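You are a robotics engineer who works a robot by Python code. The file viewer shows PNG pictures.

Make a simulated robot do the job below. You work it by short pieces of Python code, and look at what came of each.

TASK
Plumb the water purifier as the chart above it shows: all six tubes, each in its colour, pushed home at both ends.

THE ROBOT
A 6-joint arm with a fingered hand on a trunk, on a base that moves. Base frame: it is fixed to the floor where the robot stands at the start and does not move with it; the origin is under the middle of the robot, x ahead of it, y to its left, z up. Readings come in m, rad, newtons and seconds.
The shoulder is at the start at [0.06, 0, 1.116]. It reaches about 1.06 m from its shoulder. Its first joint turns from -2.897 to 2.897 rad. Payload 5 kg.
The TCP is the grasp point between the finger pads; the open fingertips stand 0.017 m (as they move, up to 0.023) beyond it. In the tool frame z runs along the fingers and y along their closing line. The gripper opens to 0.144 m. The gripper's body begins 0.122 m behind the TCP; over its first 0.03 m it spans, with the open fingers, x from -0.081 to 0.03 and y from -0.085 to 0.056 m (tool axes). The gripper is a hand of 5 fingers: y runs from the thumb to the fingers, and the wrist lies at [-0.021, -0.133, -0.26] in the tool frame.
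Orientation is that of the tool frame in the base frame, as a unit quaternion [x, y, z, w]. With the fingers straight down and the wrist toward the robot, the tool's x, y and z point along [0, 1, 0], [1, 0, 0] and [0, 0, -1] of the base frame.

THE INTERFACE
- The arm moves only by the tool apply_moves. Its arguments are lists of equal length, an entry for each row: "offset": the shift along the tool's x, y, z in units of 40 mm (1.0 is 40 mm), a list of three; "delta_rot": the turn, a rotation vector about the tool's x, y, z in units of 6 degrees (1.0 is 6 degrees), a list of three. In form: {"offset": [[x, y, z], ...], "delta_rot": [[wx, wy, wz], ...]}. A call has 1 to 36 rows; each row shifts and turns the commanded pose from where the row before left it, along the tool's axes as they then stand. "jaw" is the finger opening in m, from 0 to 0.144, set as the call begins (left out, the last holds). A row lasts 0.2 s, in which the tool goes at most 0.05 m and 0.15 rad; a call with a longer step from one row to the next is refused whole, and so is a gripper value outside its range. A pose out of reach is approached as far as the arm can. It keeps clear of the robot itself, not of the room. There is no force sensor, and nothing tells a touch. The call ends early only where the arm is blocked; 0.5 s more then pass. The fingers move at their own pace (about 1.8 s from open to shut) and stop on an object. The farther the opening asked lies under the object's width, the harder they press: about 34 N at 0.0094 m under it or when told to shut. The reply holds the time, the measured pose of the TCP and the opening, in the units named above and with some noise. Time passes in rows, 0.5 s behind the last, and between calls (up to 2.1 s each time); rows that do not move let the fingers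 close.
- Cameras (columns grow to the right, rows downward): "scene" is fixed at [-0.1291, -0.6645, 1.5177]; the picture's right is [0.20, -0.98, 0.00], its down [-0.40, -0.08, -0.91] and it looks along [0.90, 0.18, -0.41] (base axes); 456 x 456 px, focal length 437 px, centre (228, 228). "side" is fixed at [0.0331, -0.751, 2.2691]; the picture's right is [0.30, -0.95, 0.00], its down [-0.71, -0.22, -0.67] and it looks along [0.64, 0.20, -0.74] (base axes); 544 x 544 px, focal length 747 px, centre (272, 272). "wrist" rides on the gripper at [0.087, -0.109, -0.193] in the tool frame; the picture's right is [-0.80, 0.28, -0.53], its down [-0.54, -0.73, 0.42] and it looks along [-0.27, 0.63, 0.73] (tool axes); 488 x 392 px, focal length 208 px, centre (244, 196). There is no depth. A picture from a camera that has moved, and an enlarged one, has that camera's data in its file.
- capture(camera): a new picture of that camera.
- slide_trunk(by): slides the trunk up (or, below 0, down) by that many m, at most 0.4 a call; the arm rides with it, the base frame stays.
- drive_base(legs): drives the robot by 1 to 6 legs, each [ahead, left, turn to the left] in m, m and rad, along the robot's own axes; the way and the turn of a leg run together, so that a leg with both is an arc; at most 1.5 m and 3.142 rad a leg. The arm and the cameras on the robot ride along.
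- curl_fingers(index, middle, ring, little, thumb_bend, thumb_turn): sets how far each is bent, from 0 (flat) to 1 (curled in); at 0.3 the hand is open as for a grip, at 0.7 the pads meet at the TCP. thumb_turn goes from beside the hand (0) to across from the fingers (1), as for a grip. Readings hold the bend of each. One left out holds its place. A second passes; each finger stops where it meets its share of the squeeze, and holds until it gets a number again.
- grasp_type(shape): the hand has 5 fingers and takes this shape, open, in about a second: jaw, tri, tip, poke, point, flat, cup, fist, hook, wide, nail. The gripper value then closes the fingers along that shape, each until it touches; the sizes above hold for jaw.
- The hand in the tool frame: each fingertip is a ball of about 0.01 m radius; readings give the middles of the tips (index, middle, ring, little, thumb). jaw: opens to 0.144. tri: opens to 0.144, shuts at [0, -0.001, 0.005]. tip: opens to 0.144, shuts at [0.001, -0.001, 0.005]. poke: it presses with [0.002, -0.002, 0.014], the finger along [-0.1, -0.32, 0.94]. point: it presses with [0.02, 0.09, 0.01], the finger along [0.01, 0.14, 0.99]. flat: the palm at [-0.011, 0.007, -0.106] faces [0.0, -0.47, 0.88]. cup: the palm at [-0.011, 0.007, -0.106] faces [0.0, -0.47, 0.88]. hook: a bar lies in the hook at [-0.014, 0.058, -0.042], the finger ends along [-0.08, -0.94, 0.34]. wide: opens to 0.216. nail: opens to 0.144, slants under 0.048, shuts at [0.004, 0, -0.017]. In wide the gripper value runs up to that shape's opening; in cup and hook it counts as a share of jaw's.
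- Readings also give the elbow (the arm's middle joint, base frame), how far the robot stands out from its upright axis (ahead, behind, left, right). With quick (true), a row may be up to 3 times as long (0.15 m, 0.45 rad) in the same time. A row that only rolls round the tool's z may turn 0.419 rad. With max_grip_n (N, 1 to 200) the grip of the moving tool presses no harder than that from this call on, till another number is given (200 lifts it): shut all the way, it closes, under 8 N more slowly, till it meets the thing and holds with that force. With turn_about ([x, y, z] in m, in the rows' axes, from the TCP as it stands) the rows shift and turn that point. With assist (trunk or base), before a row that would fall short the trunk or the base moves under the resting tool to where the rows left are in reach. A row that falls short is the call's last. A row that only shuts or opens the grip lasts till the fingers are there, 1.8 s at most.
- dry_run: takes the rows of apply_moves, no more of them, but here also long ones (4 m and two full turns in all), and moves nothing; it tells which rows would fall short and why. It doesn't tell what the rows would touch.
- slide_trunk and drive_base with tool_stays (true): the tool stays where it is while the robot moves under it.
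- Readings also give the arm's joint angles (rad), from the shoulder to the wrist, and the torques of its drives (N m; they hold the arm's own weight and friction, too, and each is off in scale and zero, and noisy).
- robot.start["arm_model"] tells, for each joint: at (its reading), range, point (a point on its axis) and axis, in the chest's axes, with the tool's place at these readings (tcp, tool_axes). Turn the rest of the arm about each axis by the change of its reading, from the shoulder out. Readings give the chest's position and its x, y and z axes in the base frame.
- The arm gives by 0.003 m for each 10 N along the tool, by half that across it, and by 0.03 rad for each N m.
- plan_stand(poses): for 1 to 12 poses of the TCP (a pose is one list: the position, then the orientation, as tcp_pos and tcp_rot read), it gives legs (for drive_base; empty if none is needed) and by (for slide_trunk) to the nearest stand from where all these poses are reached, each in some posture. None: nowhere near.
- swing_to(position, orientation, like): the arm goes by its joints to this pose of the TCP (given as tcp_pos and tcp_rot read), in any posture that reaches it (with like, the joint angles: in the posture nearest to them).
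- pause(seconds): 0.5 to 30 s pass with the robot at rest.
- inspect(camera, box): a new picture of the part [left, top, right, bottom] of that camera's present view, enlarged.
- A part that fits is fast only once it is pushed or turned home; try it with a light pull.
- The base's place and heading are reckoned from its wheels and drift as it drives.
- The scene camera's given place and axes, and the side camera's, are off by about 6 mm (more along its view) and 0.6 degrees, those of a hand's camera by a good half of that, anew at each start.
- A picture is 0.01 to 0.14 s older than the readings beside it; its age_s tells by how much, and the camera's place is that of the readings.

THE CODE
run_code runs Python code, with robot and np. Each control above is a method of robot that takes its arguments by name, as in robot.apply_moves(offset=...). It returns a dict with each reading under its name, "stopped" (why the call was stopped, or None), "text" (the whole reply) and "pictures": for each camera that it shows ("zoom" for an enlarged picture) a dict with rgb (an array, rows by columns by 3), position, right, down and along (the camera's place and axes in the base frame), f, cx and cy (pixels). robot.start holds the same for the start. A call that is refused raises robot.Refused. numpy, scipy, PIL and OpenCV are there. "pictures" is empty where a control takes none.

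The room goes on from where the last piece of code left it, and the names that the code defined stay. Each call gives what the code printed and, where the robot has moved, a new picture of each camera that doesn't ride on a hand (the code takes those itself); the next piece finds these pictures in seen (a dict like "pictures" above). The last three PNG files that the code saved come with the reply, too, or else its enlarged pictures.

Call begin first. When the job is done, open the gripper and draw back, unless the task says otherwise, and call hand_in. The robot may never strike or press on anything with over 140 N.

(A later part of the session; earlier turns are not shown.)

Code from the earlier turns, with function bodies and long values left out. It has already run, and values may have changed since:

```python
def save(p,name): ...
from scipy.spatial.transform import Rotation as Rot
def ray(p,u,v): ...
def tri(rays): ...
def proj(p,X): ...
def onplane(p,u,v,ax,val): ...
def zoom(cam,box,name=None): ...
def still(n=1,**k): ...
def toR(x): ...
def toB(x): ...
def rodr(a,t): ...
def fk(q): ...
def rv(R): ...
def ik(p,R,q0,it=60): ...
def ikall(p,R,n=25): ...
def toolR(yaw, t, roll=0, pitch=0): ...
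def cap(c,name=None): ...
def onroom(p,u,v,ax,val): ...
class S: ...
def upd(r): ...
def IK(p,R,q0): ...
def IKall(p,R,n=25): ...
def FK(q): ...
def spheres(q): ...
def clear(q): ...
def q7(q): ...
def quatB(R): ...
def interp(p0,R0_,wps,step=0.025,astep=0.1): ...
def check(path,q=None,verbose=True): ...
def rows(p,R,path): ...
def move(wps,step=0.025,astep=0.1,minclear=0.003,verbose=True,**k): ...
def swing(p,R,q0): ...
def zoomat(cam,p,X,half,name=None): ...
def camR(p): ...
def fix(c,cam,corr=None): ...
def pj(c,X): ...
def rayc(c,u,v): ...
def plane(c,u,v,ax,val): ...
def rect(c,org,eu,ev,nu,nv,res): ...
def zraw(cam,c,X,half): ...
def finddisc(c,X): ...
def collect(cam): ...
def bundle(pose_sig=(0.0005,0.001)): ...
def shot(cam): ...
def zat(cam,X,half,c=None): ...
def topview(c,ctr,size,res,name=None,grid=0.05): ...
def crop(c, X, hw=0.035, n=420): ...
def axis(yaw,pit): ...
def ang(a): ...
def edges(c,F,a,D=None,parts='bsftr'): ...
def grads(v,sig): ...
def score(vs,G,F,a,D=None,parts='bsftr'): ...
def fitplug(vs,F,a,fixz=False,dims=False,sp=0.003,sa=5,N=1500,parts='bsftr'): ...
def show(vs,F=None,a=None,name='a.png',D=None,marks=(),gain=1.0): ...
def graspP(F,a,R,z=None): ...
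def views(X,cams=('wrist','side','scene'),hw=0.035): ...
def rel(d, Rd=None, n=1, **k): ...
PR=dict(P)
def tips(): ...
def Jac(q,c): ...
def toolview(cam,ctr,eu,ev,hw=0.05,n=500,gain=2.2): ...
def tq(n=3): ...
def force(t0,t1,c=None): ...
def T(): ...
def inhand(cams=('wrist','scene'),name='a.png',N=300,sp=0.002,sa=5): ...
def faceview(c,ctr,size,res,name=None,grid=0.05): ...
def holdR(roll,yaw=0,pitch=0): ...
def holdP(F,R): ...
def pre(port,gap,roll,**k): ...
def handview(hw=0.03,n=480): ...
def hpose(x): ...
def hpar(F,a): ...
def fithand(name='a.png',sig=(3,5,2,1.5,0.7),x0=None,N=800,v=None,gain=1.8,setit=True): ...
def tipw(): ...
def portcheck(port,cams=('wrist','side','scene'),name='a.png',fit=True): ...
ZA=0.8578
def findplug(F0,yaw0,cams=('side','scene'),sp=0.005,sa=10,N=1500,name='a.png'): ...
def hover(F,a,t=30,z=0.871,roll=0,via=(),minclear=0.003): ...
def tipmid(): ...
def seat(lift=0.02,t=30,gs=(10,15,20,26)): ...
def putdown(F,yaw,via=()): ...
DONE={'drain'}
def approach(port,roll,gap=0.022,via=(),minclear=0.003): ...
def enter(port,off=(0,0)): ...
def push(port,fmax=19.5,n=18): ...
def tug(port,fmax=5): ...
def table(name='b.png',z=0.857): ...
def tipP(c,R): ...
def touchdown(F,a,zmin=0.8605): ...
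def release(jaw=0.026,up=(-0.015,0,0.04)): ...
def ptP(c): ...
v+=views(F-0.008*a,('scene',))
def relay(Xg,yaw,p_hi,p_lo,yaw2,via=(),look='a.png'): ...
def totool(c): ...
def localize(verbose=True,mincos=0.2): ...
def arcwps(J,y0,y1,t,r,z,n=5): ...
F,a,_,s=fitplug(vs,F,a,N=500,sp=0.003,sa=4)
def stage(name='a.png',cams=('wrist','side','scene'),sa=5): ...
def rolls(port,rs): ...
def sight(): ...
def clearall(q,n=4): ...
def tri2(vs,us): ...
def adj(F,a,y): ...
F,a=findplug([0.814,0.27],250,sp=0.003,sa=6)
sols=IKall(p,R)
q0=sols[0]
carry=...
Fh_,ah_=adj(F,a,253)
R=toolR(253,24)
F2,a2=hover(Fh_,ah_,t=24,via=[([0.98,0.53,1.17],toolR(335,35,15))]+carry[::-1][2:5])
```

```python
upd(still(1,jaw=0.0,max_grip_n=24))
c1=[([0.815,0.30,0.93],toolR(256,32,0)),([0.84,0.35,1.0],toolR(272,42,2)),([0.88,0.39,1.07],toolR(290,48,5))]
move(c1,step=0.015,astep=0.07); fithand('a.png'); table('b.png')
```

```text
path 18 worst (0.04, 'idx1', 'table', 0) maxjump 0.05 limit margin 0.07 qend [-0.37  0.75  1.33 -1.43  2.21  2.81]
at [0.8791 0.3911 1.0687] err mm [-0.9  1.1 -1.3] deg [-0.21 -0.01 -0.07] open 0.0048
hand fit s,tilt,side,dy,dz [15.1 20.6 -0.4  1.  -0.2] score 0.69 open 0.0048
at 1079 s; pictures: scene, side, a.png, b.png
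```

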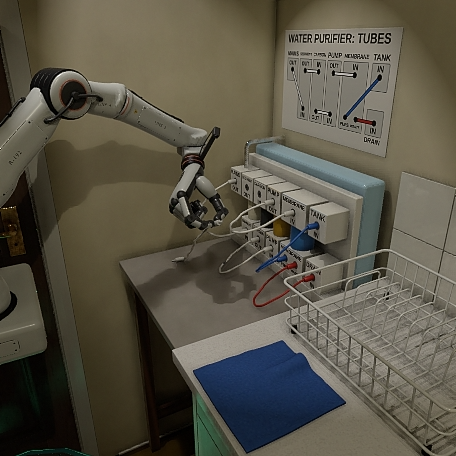

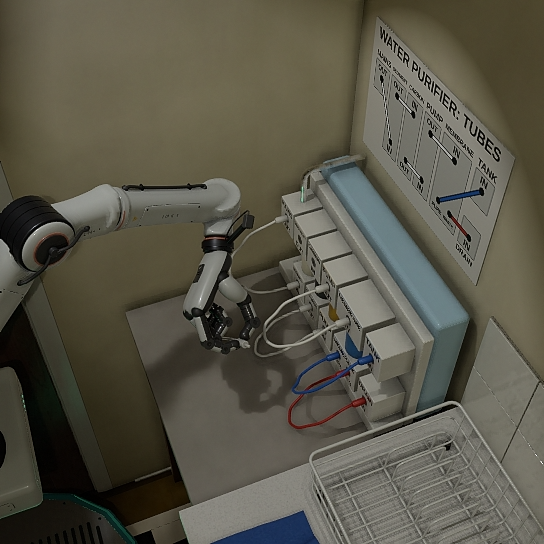

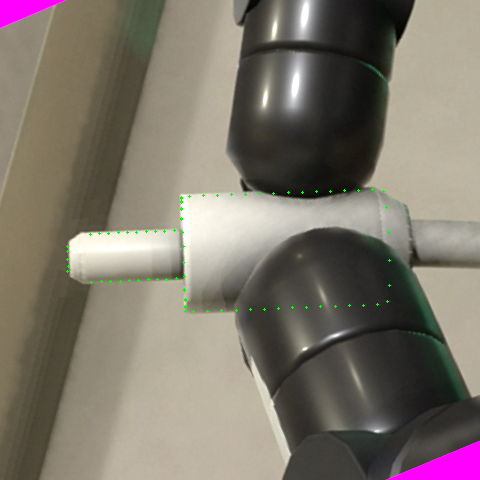

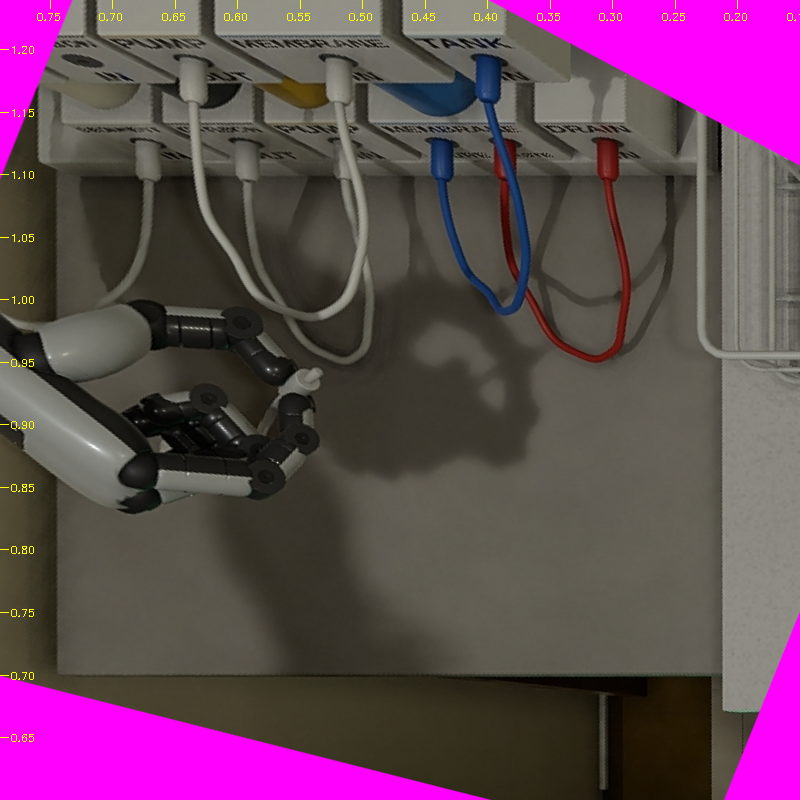

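```python
c2=[([0.94,0.44,1.12],toolR(312,47,12)),([1.0,0.50,1.135],toolR(335,44,15)),([1.035,0.54,1.125],toolR(348,38,14))]
move(c2,step=0.015,astep=0.07); stage('a.png'); table('b.png')
rolls('carb_in',(5,10,15,20)); rolls('sed_out',(15,18,21,25,30))
```

```text
path 17 worst (0.04, 'w6', 'wall', 9) maxjump 0.07 limit margin 0.18 qend [-0.44  0.56  1.37 -1.16  1.37  2.43]
at [1.0358 0.5373 1.1261] err mm [ 0.8 -2.7  1.1] deg [-0.12  0.09  0.08] open 0.0045
hand fit s,tilt,side,dy,dz [14.9 19.1  1.9  0.7  0.1] score 0.65 open 0.0045
loc ['sed_out', 'carb_in'] d mm [-0.7 -1.8  0.6] deg [-0.04 -0.   -0.06] sd [0.2 0.2 0.4]
3-view [15.3 17.  -0.9  0.7 -0.4] score 0.62
carb_in 5 [(True, [-1.11, 1.6, 1.77], (0.043, 'th1', 'blocks')), (True, [-1.15, 1.7, 1.64], (0.004, 'th1', 'blocks'))]
carb_in 10 [(True, [-1.01, 1.52, 1.78], (0.043, 'th1', 'blocks')), (True, [-1.04, 1.63, 1.66], (0.004, 'th1', 'blocks'))]
carb_in 15 [(True, [-0.9, 1.45, 1.77], (0.043, 'th1', 'blocks')), (True, [-0.93, 1.56, 1.67], (0.004, 'th1', 'blocks'))]
carb_in 20 [(True, [-0.79, 1.39, 1.76], (0.043, 'th1', 'blocks')), (True, [-0.82, 1.49, 1.66], (0.004, 'th1', 'blocks'))]
sed_out 15 [(True, [-0.95, 1.59, 1.78], (0.016, 'w6', 'wall')), (True, [-1.0, 1.74, 1.63], (0.004, 'th1', 'blocks'))]
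sed_out 18 [(True, [-0.88, 1.54, 1.78], (0.03, 'w6', 'wall')), (True, [-0.93, 1.68, 1.65], (0.004, 'th1', 'blocks'))]
sed_out 21 [(True, [-0.81, 1.49, 1.79], (0.043, 'th1', 'blocks')), (True, [-0.86, 1.63, 1.67], (0.004, 'th1', 'blocks'))]
sed_out 25 [(True, [-0.73, 1.43, 1.79], (0.043, 'th1', 'blocks')), (True, [-0.76, 1.56, 1.68], (0.004, 'th1', 'blocks'))]
sed_out 30 [(True, [-0.61, 1.36, 1.77], (0.043, 'th1', 'blocks')), (True, [-0.64, 1.48, 1.68], (0.004, 'th1', 'blocks'))]
at 1083 s; pictures: scene, side, a.png, b.png
```

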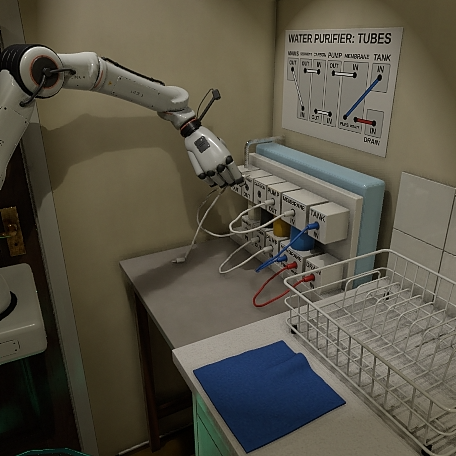

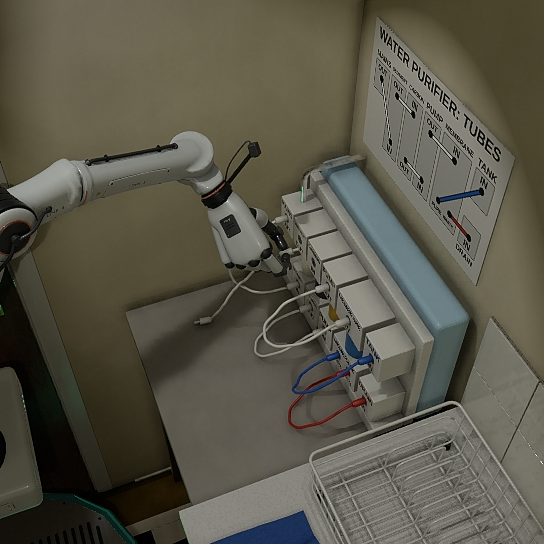

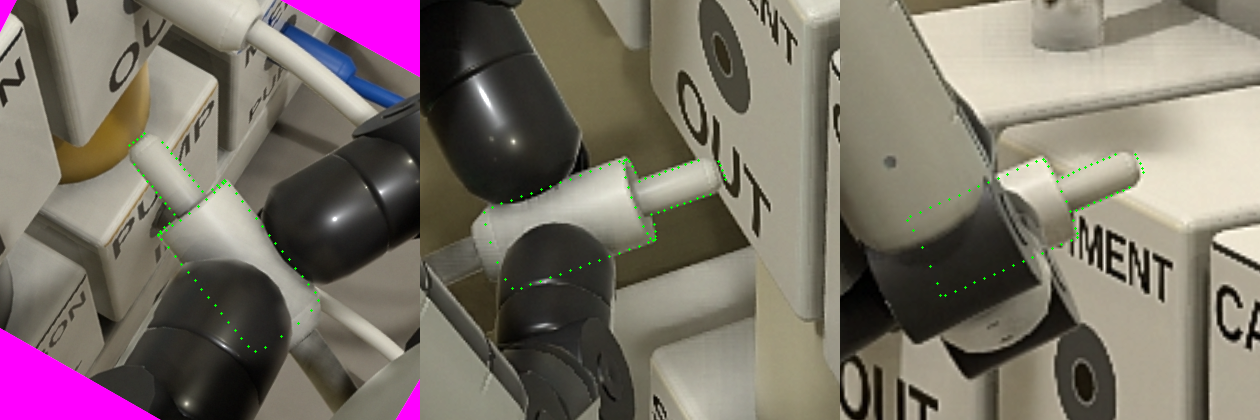

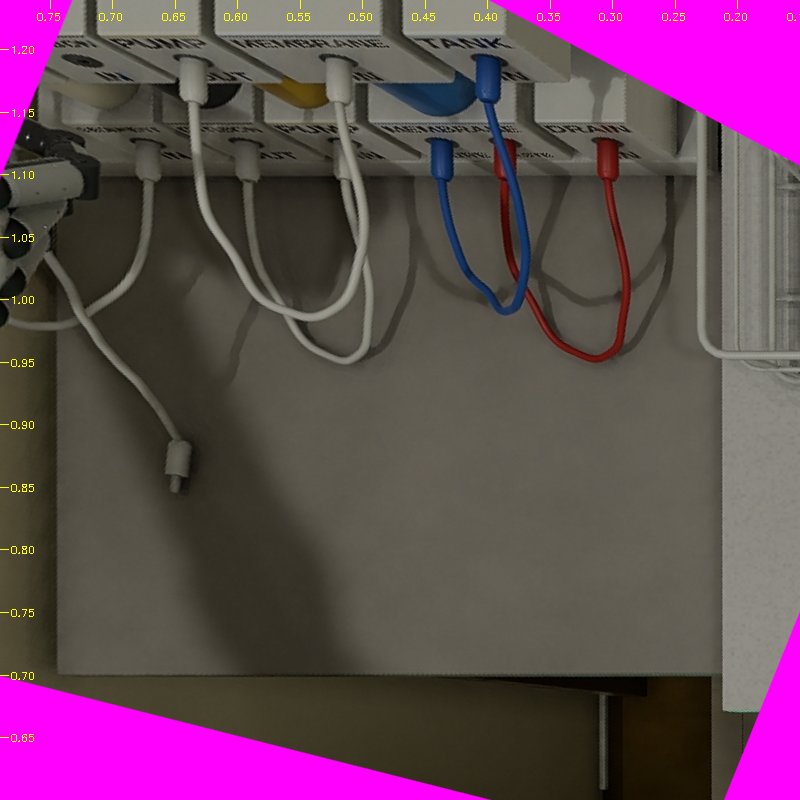

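```python
p,R=pre('carb_in',0.035,12)
approach('carb_in',12,0.02,via=[(p+[0,0,0.025],R)])
vs=views(PR['carb_in']-[0.02,0,0],('wrist','side','scene'),hw=0.04); show(vs,S.p+S.R@S.Fh,S.R@S.ah,'a.png',gain=1.6,marks=[PR['carb_in']])
```

```text
path 13 worst (0.041, 'th1', 'blocks', 12) maxjump 0.07 limit margin 0.64 qend [-0.34  0.76  1.08 -0.97  1.5   1.77]
at [1.0519 0.5424 1.0637] err mm [ 0.8 -0.3 -1.5] deg [ 0.44 -0.15 -0.45] open 0.0044
hand fit s,tilt,side,dy,dz [15.1 18.7  0.3  0.7 -0.4] score 0.62 open 0.0044
loc [] d mm [0. 0. 0.] deg [0. 0. 0.] sd [1. 1. 1.]
tip by reading [-19.5  -1.   -2.4] by discs [-18.8  -0.4  -2. ] dir [-1.2 -1.7]
at 1087 s; pictures: scene, side, b.png, a.png
```

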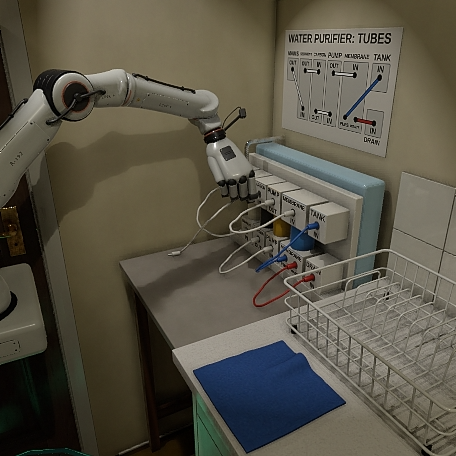

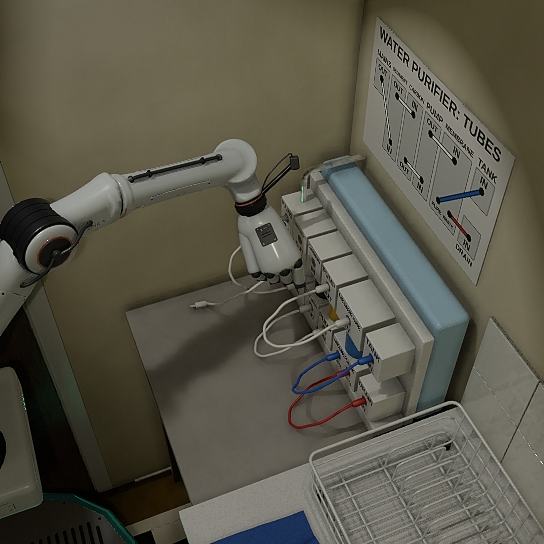

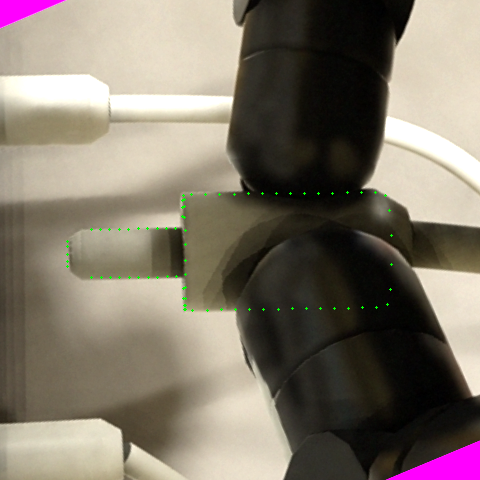

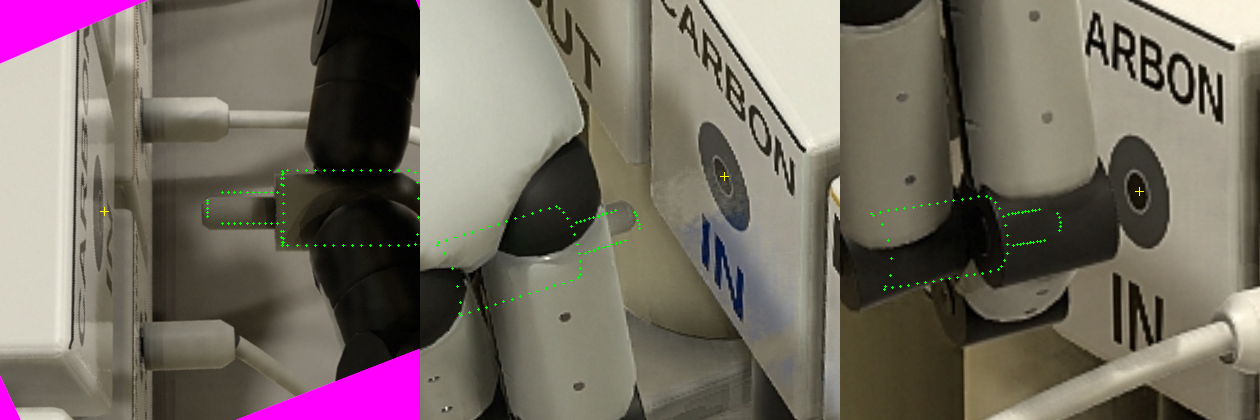

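```python
d,f=enter('carb_in')
if d>4.5:
    push('carb_in')
portcheck('carb_in',fit=False)
```

```text
enter [(-3.3, 0.7), (-2.0, 0.1), (0.0, -1.4), (1.7, -1.5), (2.9, -2.0), (3.4, -3.7), (6.3, -5.0)] lat [0.6 2.2] [-5.   0.7 -2.3]
push [(7.0, -4.9), (6.9, -5.9), (7.6, -9.8), (9.8, -11.9), (11.0, -13.5), (11.1, -15.8), (13.3, -15.1), (15.1, -11.9), (15.4, -13.7), (17.9, -13.6), (18.2, -17.2), (18.6, -19.6)] lat [0.7 0.5] [-19.6   0.7  -5. ] open 0.0031
carb_in face rel port mm [0. 0. 0.] [0. 0.] score 0.00
at 1102 s; pictures: scene, side, a.png
```

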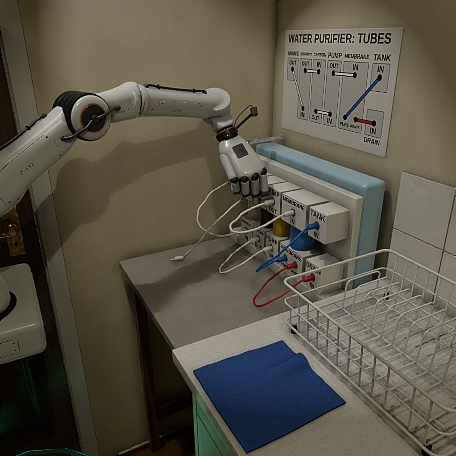

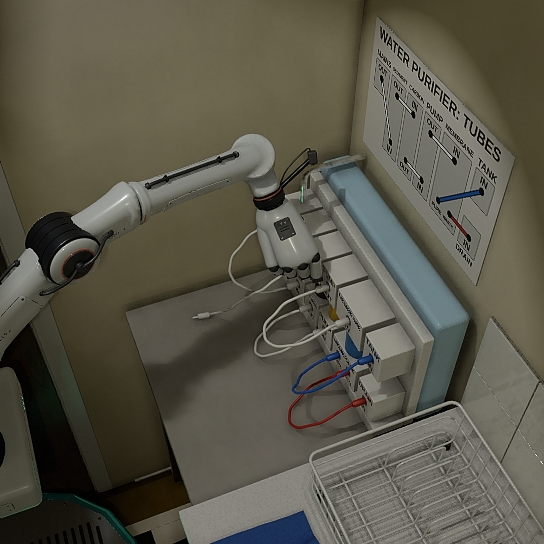

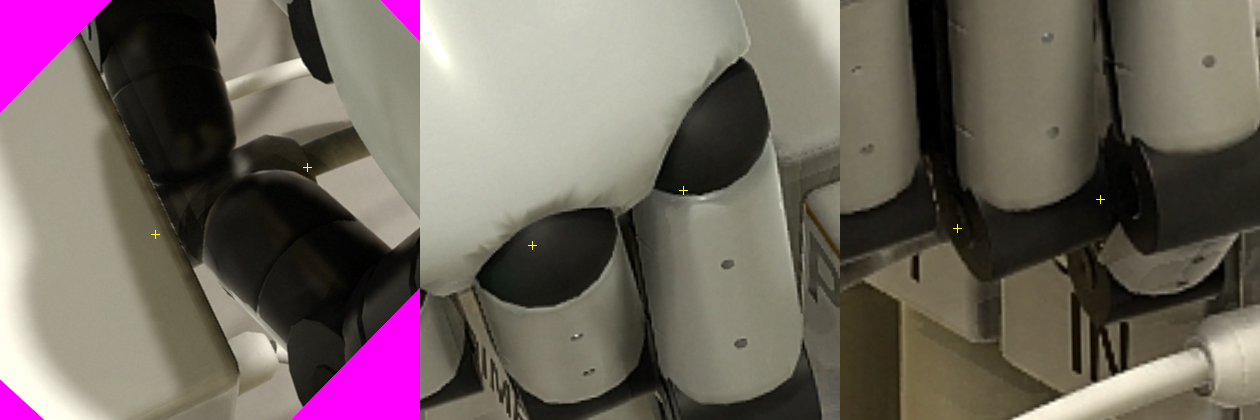

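```python
tug('carb_in'); release(0.026,(-0.016,-0.006,0.04))
move([([0.99,0.47,1.20],toolR(12,28,12))],step=0.015,astep=0.06)
portcheck('carb_in'); table('b.png')
```

```text
tug [(18.6, -15.4), (18.5, -9.2), (18.0, -2.3), (18.1, 2.5), (16.6, 8.2)]
path 10 worst (0.037, 'idx1', 'blocks', 0) maxjump 0.09 limit margin 0.99 qend [-0.24  0.25  1.57 -0.89  1.15  1.74]
at [0.9898 0.4699 1.1988] err mm [-0.2 -0.1 -1.2] deg [-0.   -0.05 -0.4 ] open 0.0261
carb_in face rel port mm [ 0.1  0.4 -0.1] [ 1.1 -0.7] score 0.69
at 1112 s; pictures: scene, side, a.png, b.png
```

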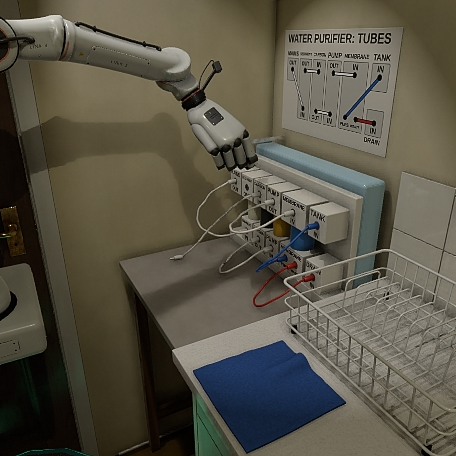

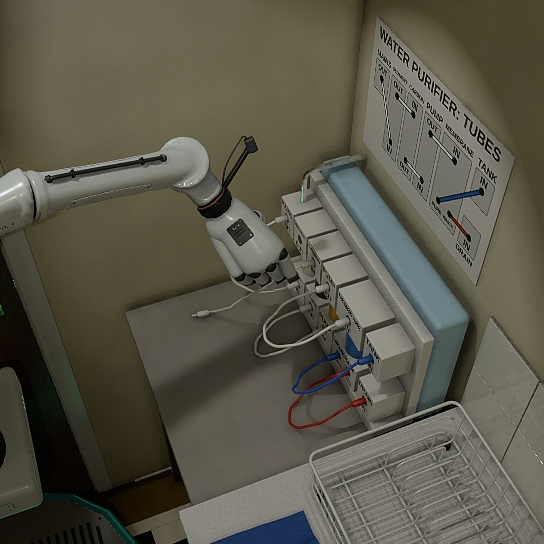

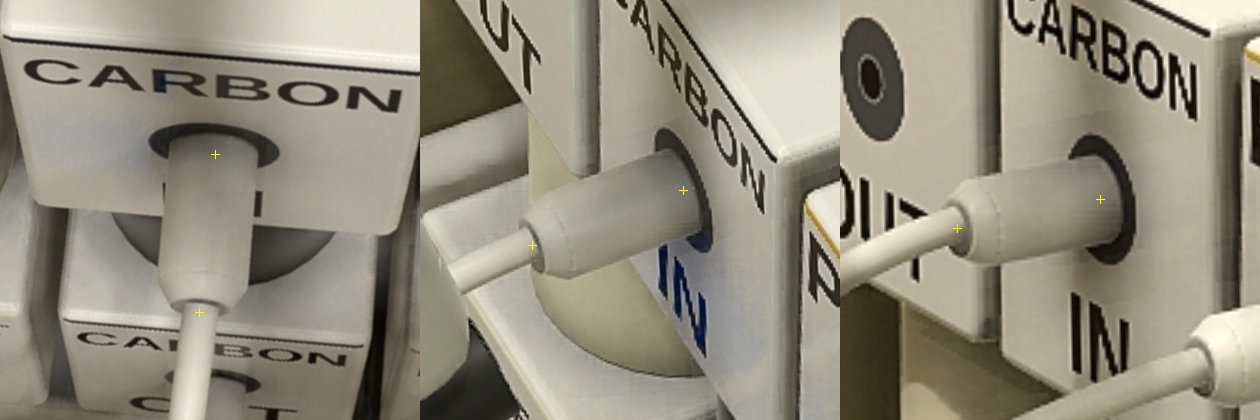

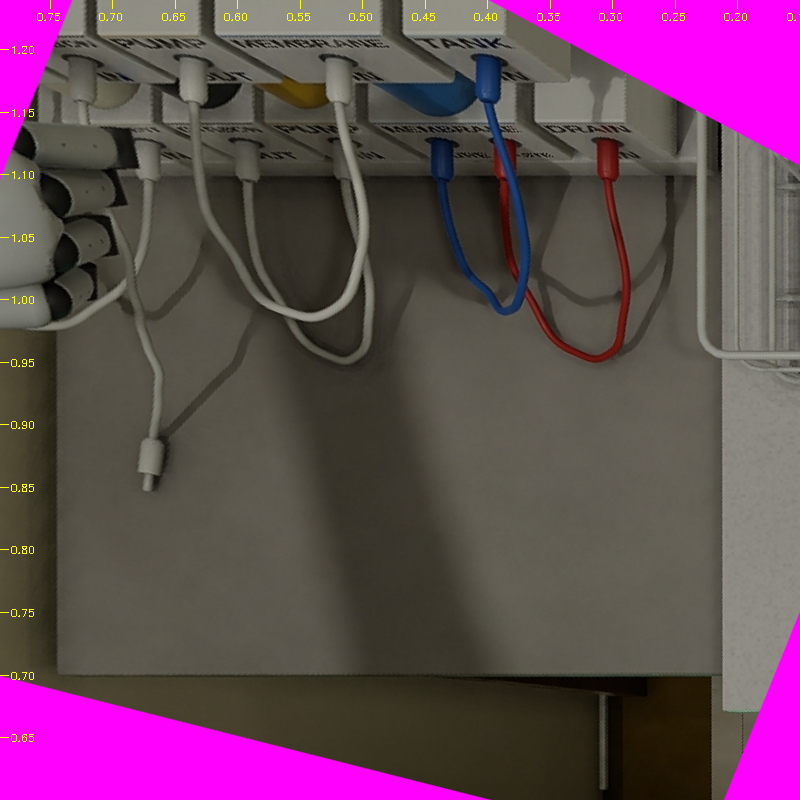

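```python
DONE.add('carb_in')
move([([0.90,0.50,1.20],toolR(50,18,14)),([0.80,0.50,1.16],toolR(88,10)),([0.76,0.50,1.14],toolR(120,12))],step=0.02,astep=0.08)
F,a=findplug([0.860,0.669],174,sp=0.003,sa=6,name='b.png')
vs=views([0.97,0.62,0.97],('side','scene','wrist'),hw=0.15); show(vs,None,None,'a.png',gain=1.6,marks=[F-0.029*a,PR['carb_in']-[0.029,0,0]])
```

```text
path 27 worst (0.139, 'idx1', 'blocks', 0) maxjump 0.21 limit margin 0.36 qend [ 0.08 -0.17  2.18  0.49  0.93 -1.22]
at [0.759  0.4991 1.1402] err mm [-1.  -0.9  0.2] deg [0.14 0.15 0.15] open 0.0261
plug [0.8607 0.6691 0.8588] [171.6  -1.3] score 0.81
at 1118 s; pictures: scene, side, b.png, a.png
```

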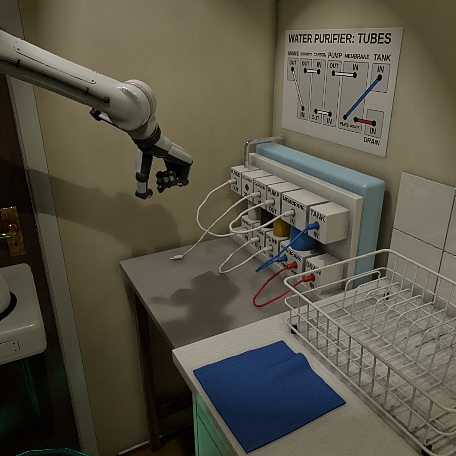

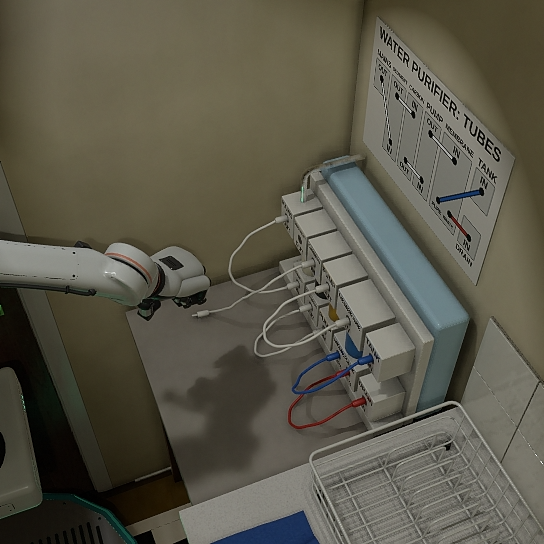

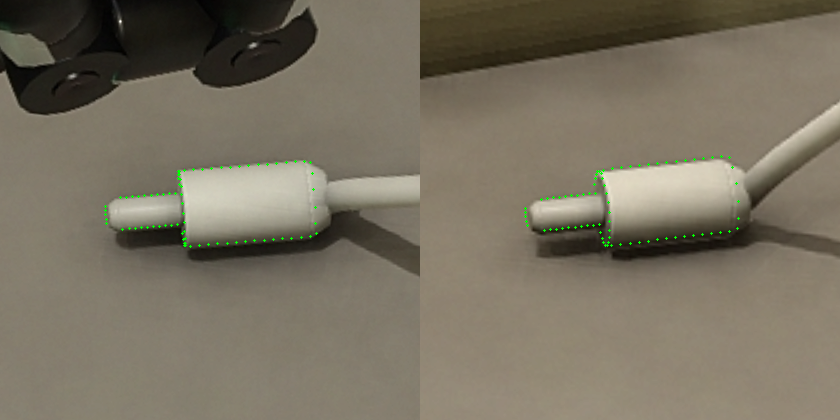

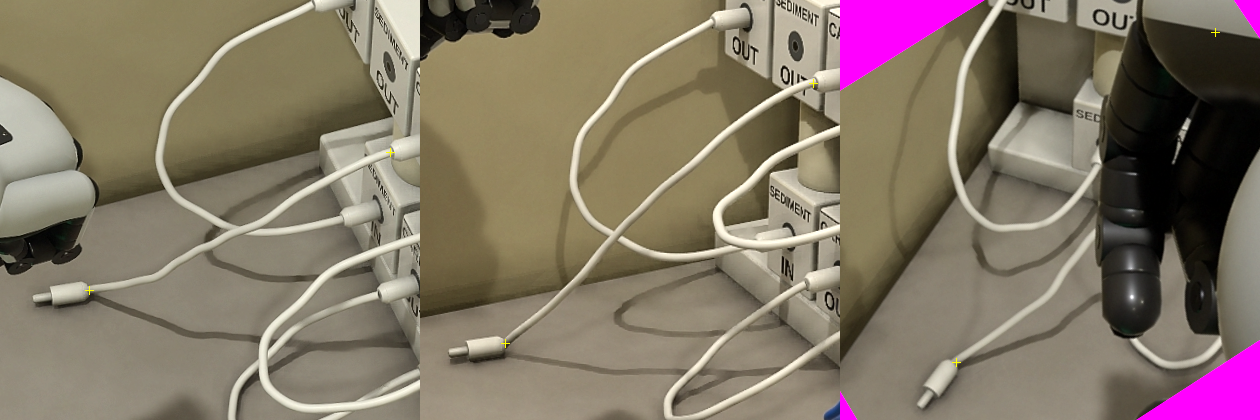

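```python
def dens(P,n=25):
    P=np.array(P,float); return np.vstack([np.linspace(P[i],P[i+1],n,endpoint=False) for i in range(len(P)-1)]+[P[-1:]])
def curve(vs,A,B,win=0.18):
    Bd=dens(B); out=[]; A=np.array(A,float)
    la=np.r_[0,np.cumsum(np.linalg.norm(np.diff(A,axis=0),axis=1))]; la/=la[-1]
    lb=np.r_[0,np.cumsum(np.linalg.norm(np.diff(Bd,axis=0),axis=1))]; lb/=lb[-1]
    for u,s in zip(A,la):
        c=[(tri2(vs[:2],[u,w])) for w,t in zip(Bd,lb) if abs(t-s)<win]
        X,e=min(c,key=lambda z:z[1][0]); out.append(X)
    return np.array(out)
W2=curve(vs,[(90,290),(130,283),(155,277),(185,257),(225,235),(265,220),(300,193),(340,170),(390,153)],[(86,343),(120,312),(155,283),(180,250),(215,215),(255,178),(275,163),(300,135),(345,107),(395,85)])
ML=curve(vs,[(345,218),(300,231),(255,231),(215,220),(175,197),(160,160),(168,115),(195,85),(225,45),(270,22),(315,5)],[(338,242),(290,256),(240,257),(200,240),(168,212),(153,180),(162,130),(188,100),(210,65),(250,42),(292,22)])
print(np.round(W2,3)); print(np.round(ML,3))
def near(q,C):
    Cd=dens(C,8); return sorted([(round(float(np.linalg.norm(Cd-c,axis=1).min()-r-0.003),3),n) for n,c,r in spheres(q)])[:4]
for yy in (165,172,180,190):
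  for t in (12,20,25):
    R=toolR(yy,t); Fh_,ah_=adj(F,a,yy); p=graspP(Fh_,ah_,R,0.862); q,ok=IK(p,R,np.array([-0.2,0.9,1.5,0.5,1.2,-2.2])); print(yy,t,ok,[c for c in clearall(q) if c[2]!='table'][:1],near(q,W2),near(q,ML)[:2])
```

```text
[[0.889 0.664 0.861]
 [0.91  0.624 0.907]
 [0.922 0.603 0.934]
 [0.94  0.587 0.967]
 [0.964 0.572 0.998]
 [0.986 0.552 1.028]
 [1.01  0.55  1.048]
 [1.039 0.551 1.061]
 [1.072 0.544 1.073]]
[[1.074 0.616 0.926]
 [1.039 0.619 0.922]
 [1.008 0.629 0.922]
 [0.981 0.641 0.932]
 [0.954 0.651 0.957]
 [0.95  0.673 0.975]
 [0.977 0.738 0.948]
 [0.983 0.69  1.026]
 [1.008 0.698 1.05 ]
 [1.041 0.696 1.064]
 [1.072 0.692 1.075]]
165 12 True [] [(-0.005, 'palm'), (0.003, 'palm2'), (0.01, 'th3'), (0.014, 'w7')] [(-0.012, 'palm'), (-0.001, 'knuck2')]
165 20 True [] [(-0.019, 'palm2'), (-0.014, 'palm'), (-0.01, 'w7'), (-0.002, 'th3')] [(-0.024, 'palm'), (0.002, 'knuck2')]
165 25 True [] [(-0.034, 'palm2'), (-0.025, 'w7'), (-0.016, 'palm'), (-0.01, 'th3')] [(-0.028, 'palm'), (0.004, 'knuck2')]
172 12 True [(0.023, 'idx2', 'wall')] [(-0.003, 'palm2'), (-0.001, 'palm'), (0.003, 'th3'), (0.004, 'w7')] [(-0.018, 'palm'), (0.005, 'knuck2')]
172 20 True [] [(-0.024, 'palm2'), (-0.021, 'w7'), (-0.009, 'th3'), (-0.006, 'palm')] [(-0.031, 'palm'), (0.012, 'knuck2')]
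172 25 True [] [(-0.038, 'w7'), (-0.035, 'palm2'), (-0.017, 'th3'), (-0.007, 'palm')] [(-0.037, 'palm'), (0.015, 'knuck2')]
180 12 True [(0.022, 'curl4', 'wall')] [(-0.007, 'palm2'), (-0.005, 'w7'), (-0.003, 'th3'), (0.003, 'th2')] [(-0.023, 'palm'), (0.0, 'knuck2')]
180 20 True [] [(-0.026, 'w7'), (-0.02, 'palm2'), (-0.015, 'th3'), (-0.007, 'w6')] [(-0.038, 'palm'), (0.011, 'knuck2')]
180 25 True [] [(-0.034, 'w7'), (-0.023, 'palm2'), (-0.023, 'w6'), (-0.022, 'th3')] [(-0.047, 'palm'), (0.019, 'knuck2')]
190 12 True [(0.015, 'curl3', 'wall')] [(-0.009, 'th3'), (-0.008, 'w7'), (-0.007, 'th2'), (-0.004, 'palm2')] [(-0.029, 'palm'), (-0.001, 'knuck2')]
190 20 True [(0.014, 'curl3', 'wall')] [(-0.019, 'w6'), (-0.016, 'w7'), (-0.015, 'th3'), (-0.014, 'th2')] [(-0.044, 'palm'), (0.006, 'knuck2')]
190 25 True [(0.014, 'curl3', 'wall')] [(-0.035, 'w6'), (-0.016, 'th3'), (-0.015, 'th2'), (-0.012, 'w7')] [(-0.048, 'palm'), (0.012, 'knuck2')]
at 1118 s; pictures: none, as the robot has not moved
```

```python
yy=170; Fh_,ah_=adj(F,a,yy); R0=toolR(yy,6); R=toolR(yy,16)
via=[([0.80,0.60,1.06],toolR(145,8)),([0.83,0.65,0.97],toolR(165,5)),(graspP(Fh_,ah_,R0,0.90)+[-0.005,0,0],R0),(graspP(Fh_,ah_,R0,0.878),R0)]
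path=interp(S.p,S.R,via+[(graspP(Fh_,ah_,R,0.872),R)],0.015,0.06); q=S.q.copy()
for i,(p_,R_) in enumerate(path):
    q,ok=IK(p_,R_,q)
    if i%4==0 or i==len(path)-1: print(i,ok,clear(q),near(q,W2)[0],near(q,ML)[0])
move(via,step=0.015,astep=0.06,jaw=0.029)
move([(graspP(Fh_,ah_,R,0.872),R)],step=0.008,astep=0.03)
v=views(F-0.008*a,('wrist',)); F2,a2,_,s=fitplug(v,np.r_[F[:2],ZA],axis(171,1),fixz=True,N=600,sp=0.004,sa=5)
print(F2,ang(a2),s,np.round((F2-F)*1e3,1)); v+=views(F-0.008*a,('scene','side')); show(v,F2,a2,'a.png',gain=1.6,marks=tips())
```

```text
0 True (0.132, 'w6', 'wall') (0.211, 'curl4') (0.261, 'idx1')
4 True (0.103, 'w6', 'wall') (0.167, 'curl3') (0.211, 'idx1')
8 True (0.076, 'w6', 'wall') (0.135, 'curl3') (0.164, 'curl3')
12 True (0.066, 'w6', 'wall') (0.11, 'curl2') (0.111, 'curl3')
16 True (0.048, 'idx2', 'wall') (0.093, 'curl2') (0.069, 'curl3')
20 True (0.033, 'idx2', 'wall') (0.069, 'palm') (0.021, 'curl2')
24 True (0.023, 'idx2', 'wall') (0.027, 'palm') (-0.012, 'knuck2')
28 True (0.019, 'idx1', 'table') (0.003, 'palm') (-0.012, 'palm')
29 True (0.017, 'idx1', 'table') (-0.006, 'palm2') (-0.019, 'palm')
path 27 worst (0.023, 'idx2', 'wall', 24) maxjump 2.44 limit margin 0.47 qend [-0.53  0.62  1.93 -1.63  0.35  1.88]
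Traceback (most recent call last):
  File "code155", line 7, in <module>
    move(via,step=0.015,astep=0.06,jaw=0.029)
    ~~~~^^^^^^^^^^^^^^^^^^^^^^^^^^^^^^^^^^^^^
  File "code10", line 34, in move
    if not ok or worst[0]<minclear: raise RuntimeError('path refused %s'%(worst,))
                                    ^^^^^^^^^^^^^^^^^^^^^^^^^^^^^^^^^^^^^^^^^^^^^^
RuntimeError: path refused (0.023, 'idx2', 'wall', 24)
at 1118 s; pictures: none, as the robot has not moved
```

```python
def trace(wps,every=3):
    path=interp(S.p,S.R,wps,0.015,0.06); q=S.q.copy(); mj=0
    for i,(p_,R_) in enumerate(path):
        q1,ok=IK(p_,R_,q); j=np.abs(q1-q).max(); q=q1; mj=max(mj,j)
        if i%every==0 or i==len(path)-1 or j>0.3: print(i,ok,np.round(q,2),'j%.2f'%j,clear(q),near(q,W2)[0],near(q,ML)[0])
    print('maxjump',mj)
trace(via+[(graspP(Fh_,ah_,R,0.872),R)])
```

```text
0 True [-0.46 -0.1   2.08 -0.95  1.24  1.22] j2.44 (0.132, 'w6', 'wall') (0.211, 'curl4') (0.261, 'idx1')
3 True [-0.5  -0.04  2.09 -0.96  1.12  1.24] j0.04 (0.11, 'w6', 'wall') (0.177, 'curl3') (0.223, 'idx1')
6 True [-0.55  0.02  2.09 -0.97  1.01  1.27] j0.04 (0.089, 'w6', 'wall') (0.148, 'curl3') (0.187, 'curl4')
9 True [-0.58  0.09  2.08 -1.    0.9   1.29] j0.04 (0.07, 'w6', 'wall') (0.131, 'curl3') (0.15, 'curl3')
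12 True [-0.58  0.16  2.09 -1.06  0.74  1.35] j0.05 (0.066, 'w6', 'wall') (0.11, 'curl2') (0.111, 'curl3')
15 True [-0.58  0.24  2.1  -1.16  0.59  1.43] j0.05 (0.054, 'idx2', 'wall') (0.096, 'curl2') (0.079, 'curl3')
18 True [-0.57  0.34  2.08 -1.29  0.48  1.55] j0.04 (0.038, 'idx2', 'wall') (0.084, 'curl2') (0.045, 'curl3')
21 True [-0.55  0.45  2.02 -1.4   0.41  1.66] j0.04 (0.031, 'idx2', 'wall') (0.058, 'palm') (0.011, 'curl2')
24 True [-0.53  0.57  1.95 -1.52  0.36  1.77] j0.04 (0.023, 'idx2', 'wall') (0.027, 'palm') (-0.012, 'knuck2')
27 True [-0.51  0.63  1.89 -1.35  0.32  1.62] j0.27 (0.021, 'idx1', 'table') (0.007, 'palm') (-0.01, 'knuck2')
28 True [-0.49  0.64  1.86 -1.05  0.31  1.32] j0.30 (0.019, 'idx1', 'table') (0.003, 'palm') (-0.012, 'palm')
29 True [-0.48  0.66  1.81 -0.78  0.34  1.03] j0.29 (0.017, 'idx1', 'table') (-0.006, 'palm2') (-0.019, 'palm')
maxjump 2.4382502638834698
at 1118 s; pictures: none, as the robot has not moved
```

```python
R0=np.array(robot.start['arm_model']['tool_axes'],float).T
U_,_,Vt_=np.linalg.svd(R0); R0=U_@Vt_
p_,R_,_=FK(S.q); print(np.round((p_-S.p)*1e3,1),np.round(np.degrees(Rot.from_matrix(R_@S.R.T).as_rotvec()),2))
trace(via+[(graspP(Fh_,ah_,R,0.872),R)])
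```

```text
[-0.2  0.9 -0.1] [-0.13 -0.08  0.2 ]
0 True [ 0.05 -0.13  2.17  0.51  0.93 -1.26] j0.04 (0.205, 'idx2', 'wall') (0.211, 'curl4') (0.261, 'idx1')
3 True [-0.02 -0.03  2.13  0.56  0.9  -1.37] j0.04 (0.169, 'idx2', 'wall') (0.177, 'curl3') (0.223, 'idx1')
6 True [-0.08  0.07  2.07  0.59  0.89 -1.48] j0.04 (0.133, 'idx2', 'wall') (0.148, 'curl3') (0.187, 'curl4')
9 True [-0.14  0.18  2.    0.61  0.89 -1.58] j0.04 (0.098, 'idx2', 'wall') (0.131, 'curl3') (0.15, 'curl3')
12 True [-0.17  0.3   1.94  0.64  0.91 -1.73] j0.05 (0.076, 'idx2', 'wall') (0.11, 'curl2') (0.111, 'curl3')
15 True [-0.2   0.41  1.86  0.65  0.93 -1.87] j0.04 (0.054, 'idx2', 'wall') (0.096, 'curl2') (0.079, 'curl3')
18 True [-0.22  0.53  1.77  0.65  0.95 -1.96] j0.04 (0.038, 'idx2', 'wall') (0.084, 'curl2') (0.045, 'curl3')
21 True [-0.22  0.66  1.67  0.65  0.96 -2.01] j0.04 (0.031, 'idx2', 'wall') (0.058, 'palm') (0.011, 'curl2')
24 True [-0.23  0.79  1.56  0.65  0.98 -2.05] j0.04 (0.023, 'idx2', 'wall') (0.027, 'palm') (-0.012, 'knuck2')
27 True [-0.22  0.88  1.47  0.62  1.04 -2.03] j0.07 (0.021, 'idx1', 'table') (0.007, 'palm') (-0.01, 'knuck2')
29 True [-0.2   0.96  1.35  0.53  1.19 -1.97] j0.08 (0.017, 'idx1', 'table') (-0.006, 'palm2') (-0.019, 'palm')
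maxjump 0.0764557946532034
at 1118 s; pictures: none, as the robot has not moved
```

```python
move(via,step=0.015,astep=0.06,jaw=0.029)
move([(graspP(Fh_,ah_,R,0.872),R)],step=0.008,astep=0.03)
v=views(F-0.008*a,('wrist',)); F2,a2,_,s=fitplug(v,np.r_[F[:2],ZA],axis(171,1),fixz=True,N=600,sp=0.004,sa=5)
print(F2,ang(a2),s,np.round((F2-F)*1e3,1)); v+=views(F-0.008*a,('scene','side')); show(v,F2,a2,'a.png',gain=1.6,marks=tips())
```

```text
path 27 worst (0.023, 'idx2', 'wall', 24) maxjump 0.05 limit margin 0.40 qend [-0.22  0.84  1.53  0.67  0.97 -2.07]
at [0.8808 0.6698 0.8608] err mm [ 2.   2.7 -0.1] deg [-0.07 -0.29 -0.1 ] open 0.0275
path 6 worst (0.017, 'idx1', 'table', 5) maxjump 0.04 limit margin 0.95 qend [-0.2   0.95  1.36  0.53  1.19 -1.98]
at [0.8756 0.6676 0.8546] err mm [-0.3 -0.1 -0.3] deg [0.18 0.17 0.16] open 0.0275
[0.8599 0.6706 0.8578] (np.float64(173.2866298757645), np.float64(1.0)) 0.846512511830862 [-0.7  1.5 -1. ]
at 1127 s; pictures: scene, side, a.png
```

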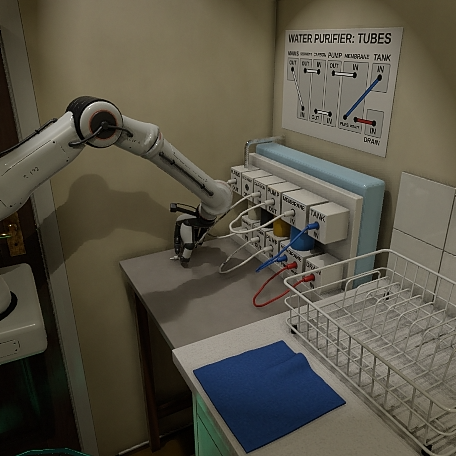

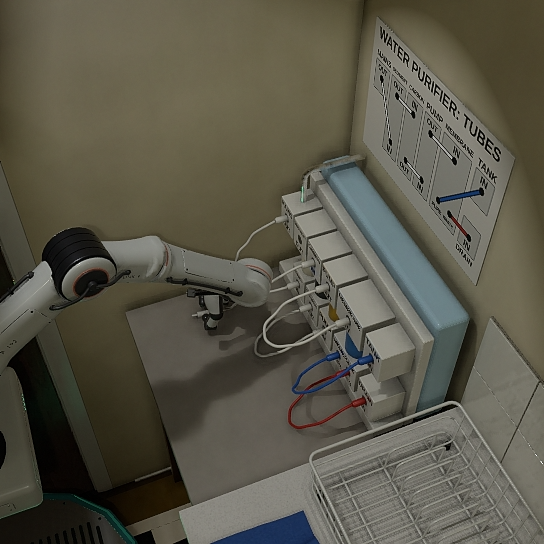

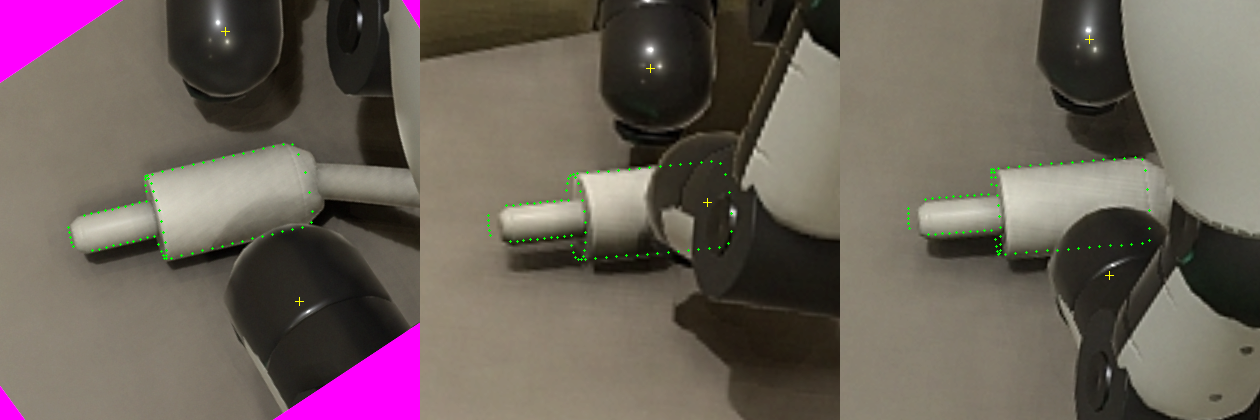

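```python
Fm=(F+F2)/2+[0.0005,0,0]; am=axis(172,0); R=toolR(172,20)
move([(graspP(Fm,am,R,0.871),R)],step=0.008,astep=0.03)
SG=0.0168; touchdown(Fm,am)
v=views(F-0.008*a,('wrist',)); F3,a3,_,s=fitplug(v,np.r_[Fm[:2],ZA],axis(172,1),fixz=True,N=600,sp=0.004,sa=5)
print(F3,ang(a3),s,np.round((F3-F2)*1e3,1)); v+=views(F-0.008*a,('scene','side')); show(v,F3,a3,'a.png',gain=1.6,marks=tips())
```

```text
path 3 worst (0.016, 'idx1', 'table', 1) maxjump 0.04 limit margin 1.03 qend [-0.19  1.02  1.25  0.45  1.32 -1.97]
at [0.8731 0.6671 0.8539] err mm [-1.6 -1.5 -0.1] deg [-0.15  0.03 -0.1 ] open 0.0275
down 4 [0.8783 0.6667 0.8605] [ 0.4  0.8 -0.7] xy err [ 0.9 -0.9]
[0.8586 0.6636 0.8578] (np.float64(173.573234886525), np.float64(1.0)) 0.7995581920035817 [-1.3 -7.   0. ]
at 1132 s; pictures: scene, side, a.png
```

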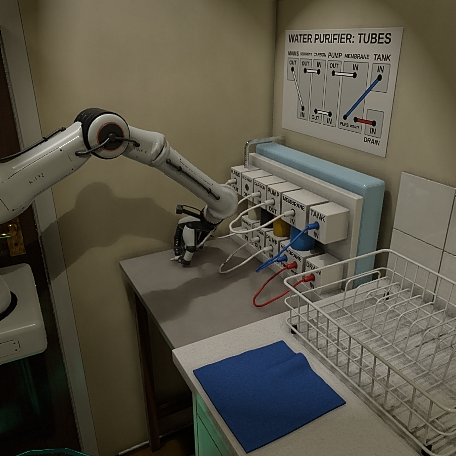

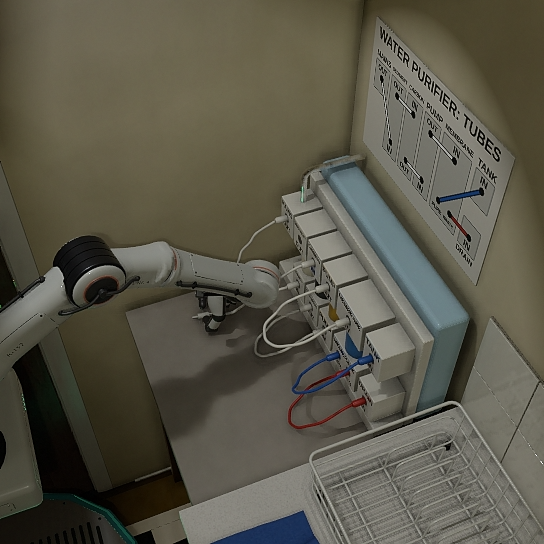

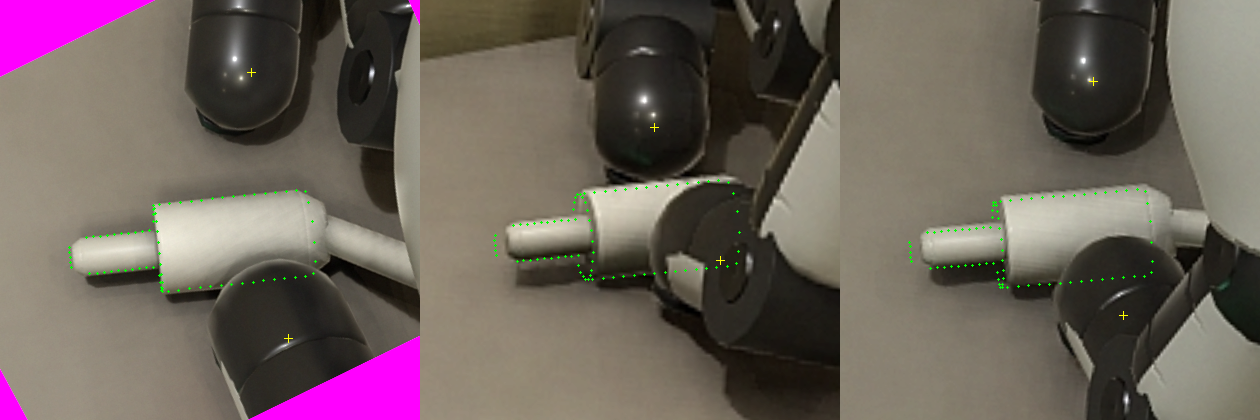

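```python
rel([-0.0015,-0.003,0.001]); t0=T()
for i in range(6):
    rel([0,0,-0.001]); f=force(t0,T()); print(np.round(tipmid(),4),np.round(f,1))
    if f[2]>3 or tipmid()[2]<0.8582: break
x=seat(t=21,gs=(12,20,28,30))
```

```text
[0.8768 0.665  0.8636] [ 0.2 -0.6  0.7]
[0.876  0.6662 0.8616] [ 0.4 -0.9  1.6]
[0.8761 0.6656 0.8614] [0.4 1.3 2.4]
[0.8756 0.6644 0.8605] [ 0.8 -0.4  5.1]
openings [0.0095, 0.009, 0.0073, 0.0062, 0.0057, 0.0057]
hand fit s,tilt,side,dy,dz [15.1 20.2 -1.2  1.1 -0.4] score 0.73 open 0.0057
at 1144 s; pictures: scene, side, a.png
```

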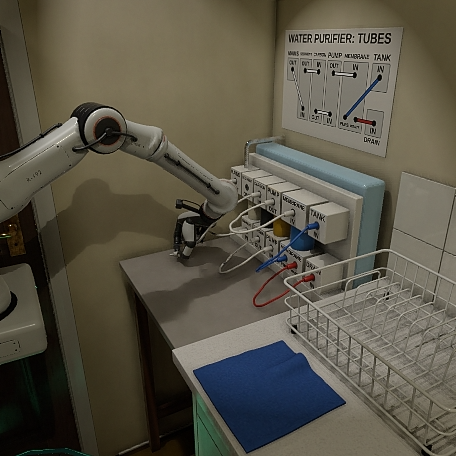

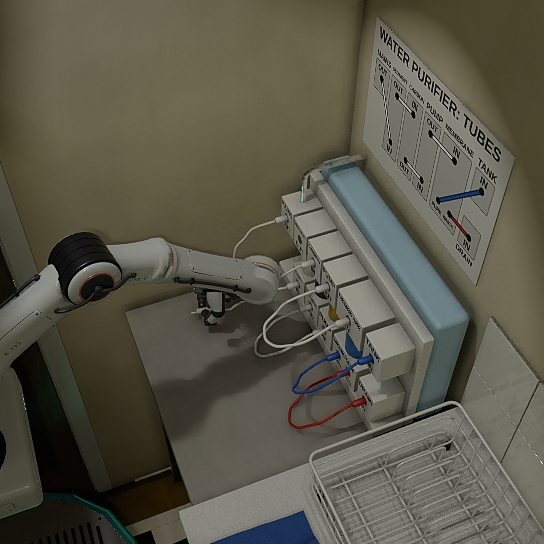

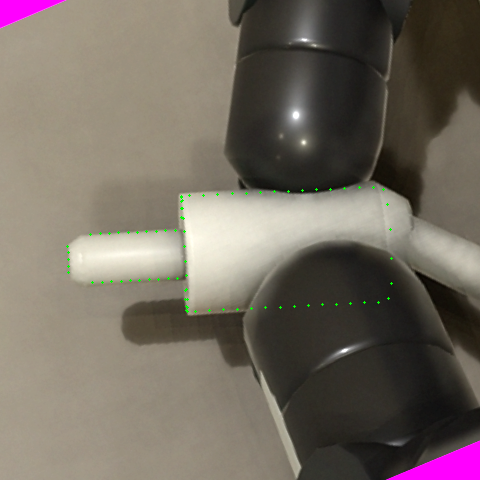

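```python
upd(still(1,jaw=0.0,max_grip_n=22))
wps=[([0.85,0.645,0.905],toolR(168,13)),([0.82,0.62,1.0],toolR(160,12)),([0.81,0.61,1.08],toolR(140,10)),([0.83,0.62,1.12],toolR(92,10))]
wps2=[([0.92,0.615,1.15],toolR(50,18,14)),([0.99,0.60,1.15],toolR(12,30,18)),([1.03,0.59,1.135],toolR(-12,35,20))]
print(check(interp(S.p,S.R,wps+wps2,0.015,0.07)))
move(wps,step=0.015,astep=0.07); fithand('a.png')
vs=views([0.93,0.58,1.06],('side','scene'),hw=0.16); show(vs,None,None,'b.png',gain=1.5)
```

```text
path 59 worst (0.022, 'w6', 'wall', 58) maxjump 0.21 limit margin 0.48 qend [-0.47  0.57  1.29 -1.04  1.4   2.36]
(np.True_, (0.022, 'w6', 'wall', 58), array([-0.4689,  0.5736,  1.2871, -1.0382,  1.4029,  2.3649]))
path 29 worst (0.031, 'idx2', 'wall', 0) maxjump 0.21 limit margin 0.48 qend [-0.38 -0.03  2.08 -0.29  0.5   0.4 ]
at [0.8287 0.6204 1.1206] err mm [-1.3  0.4  0.6] deg [-0.16  0.06  0.27] open 0.0029
hand fit s,tilt,side,dy,dz [15.8 21.9 -3.   1.6 -0.4] score 0.63 open 0.0029
at 1151 s; pictures: scene, side, a.png, b.png
```

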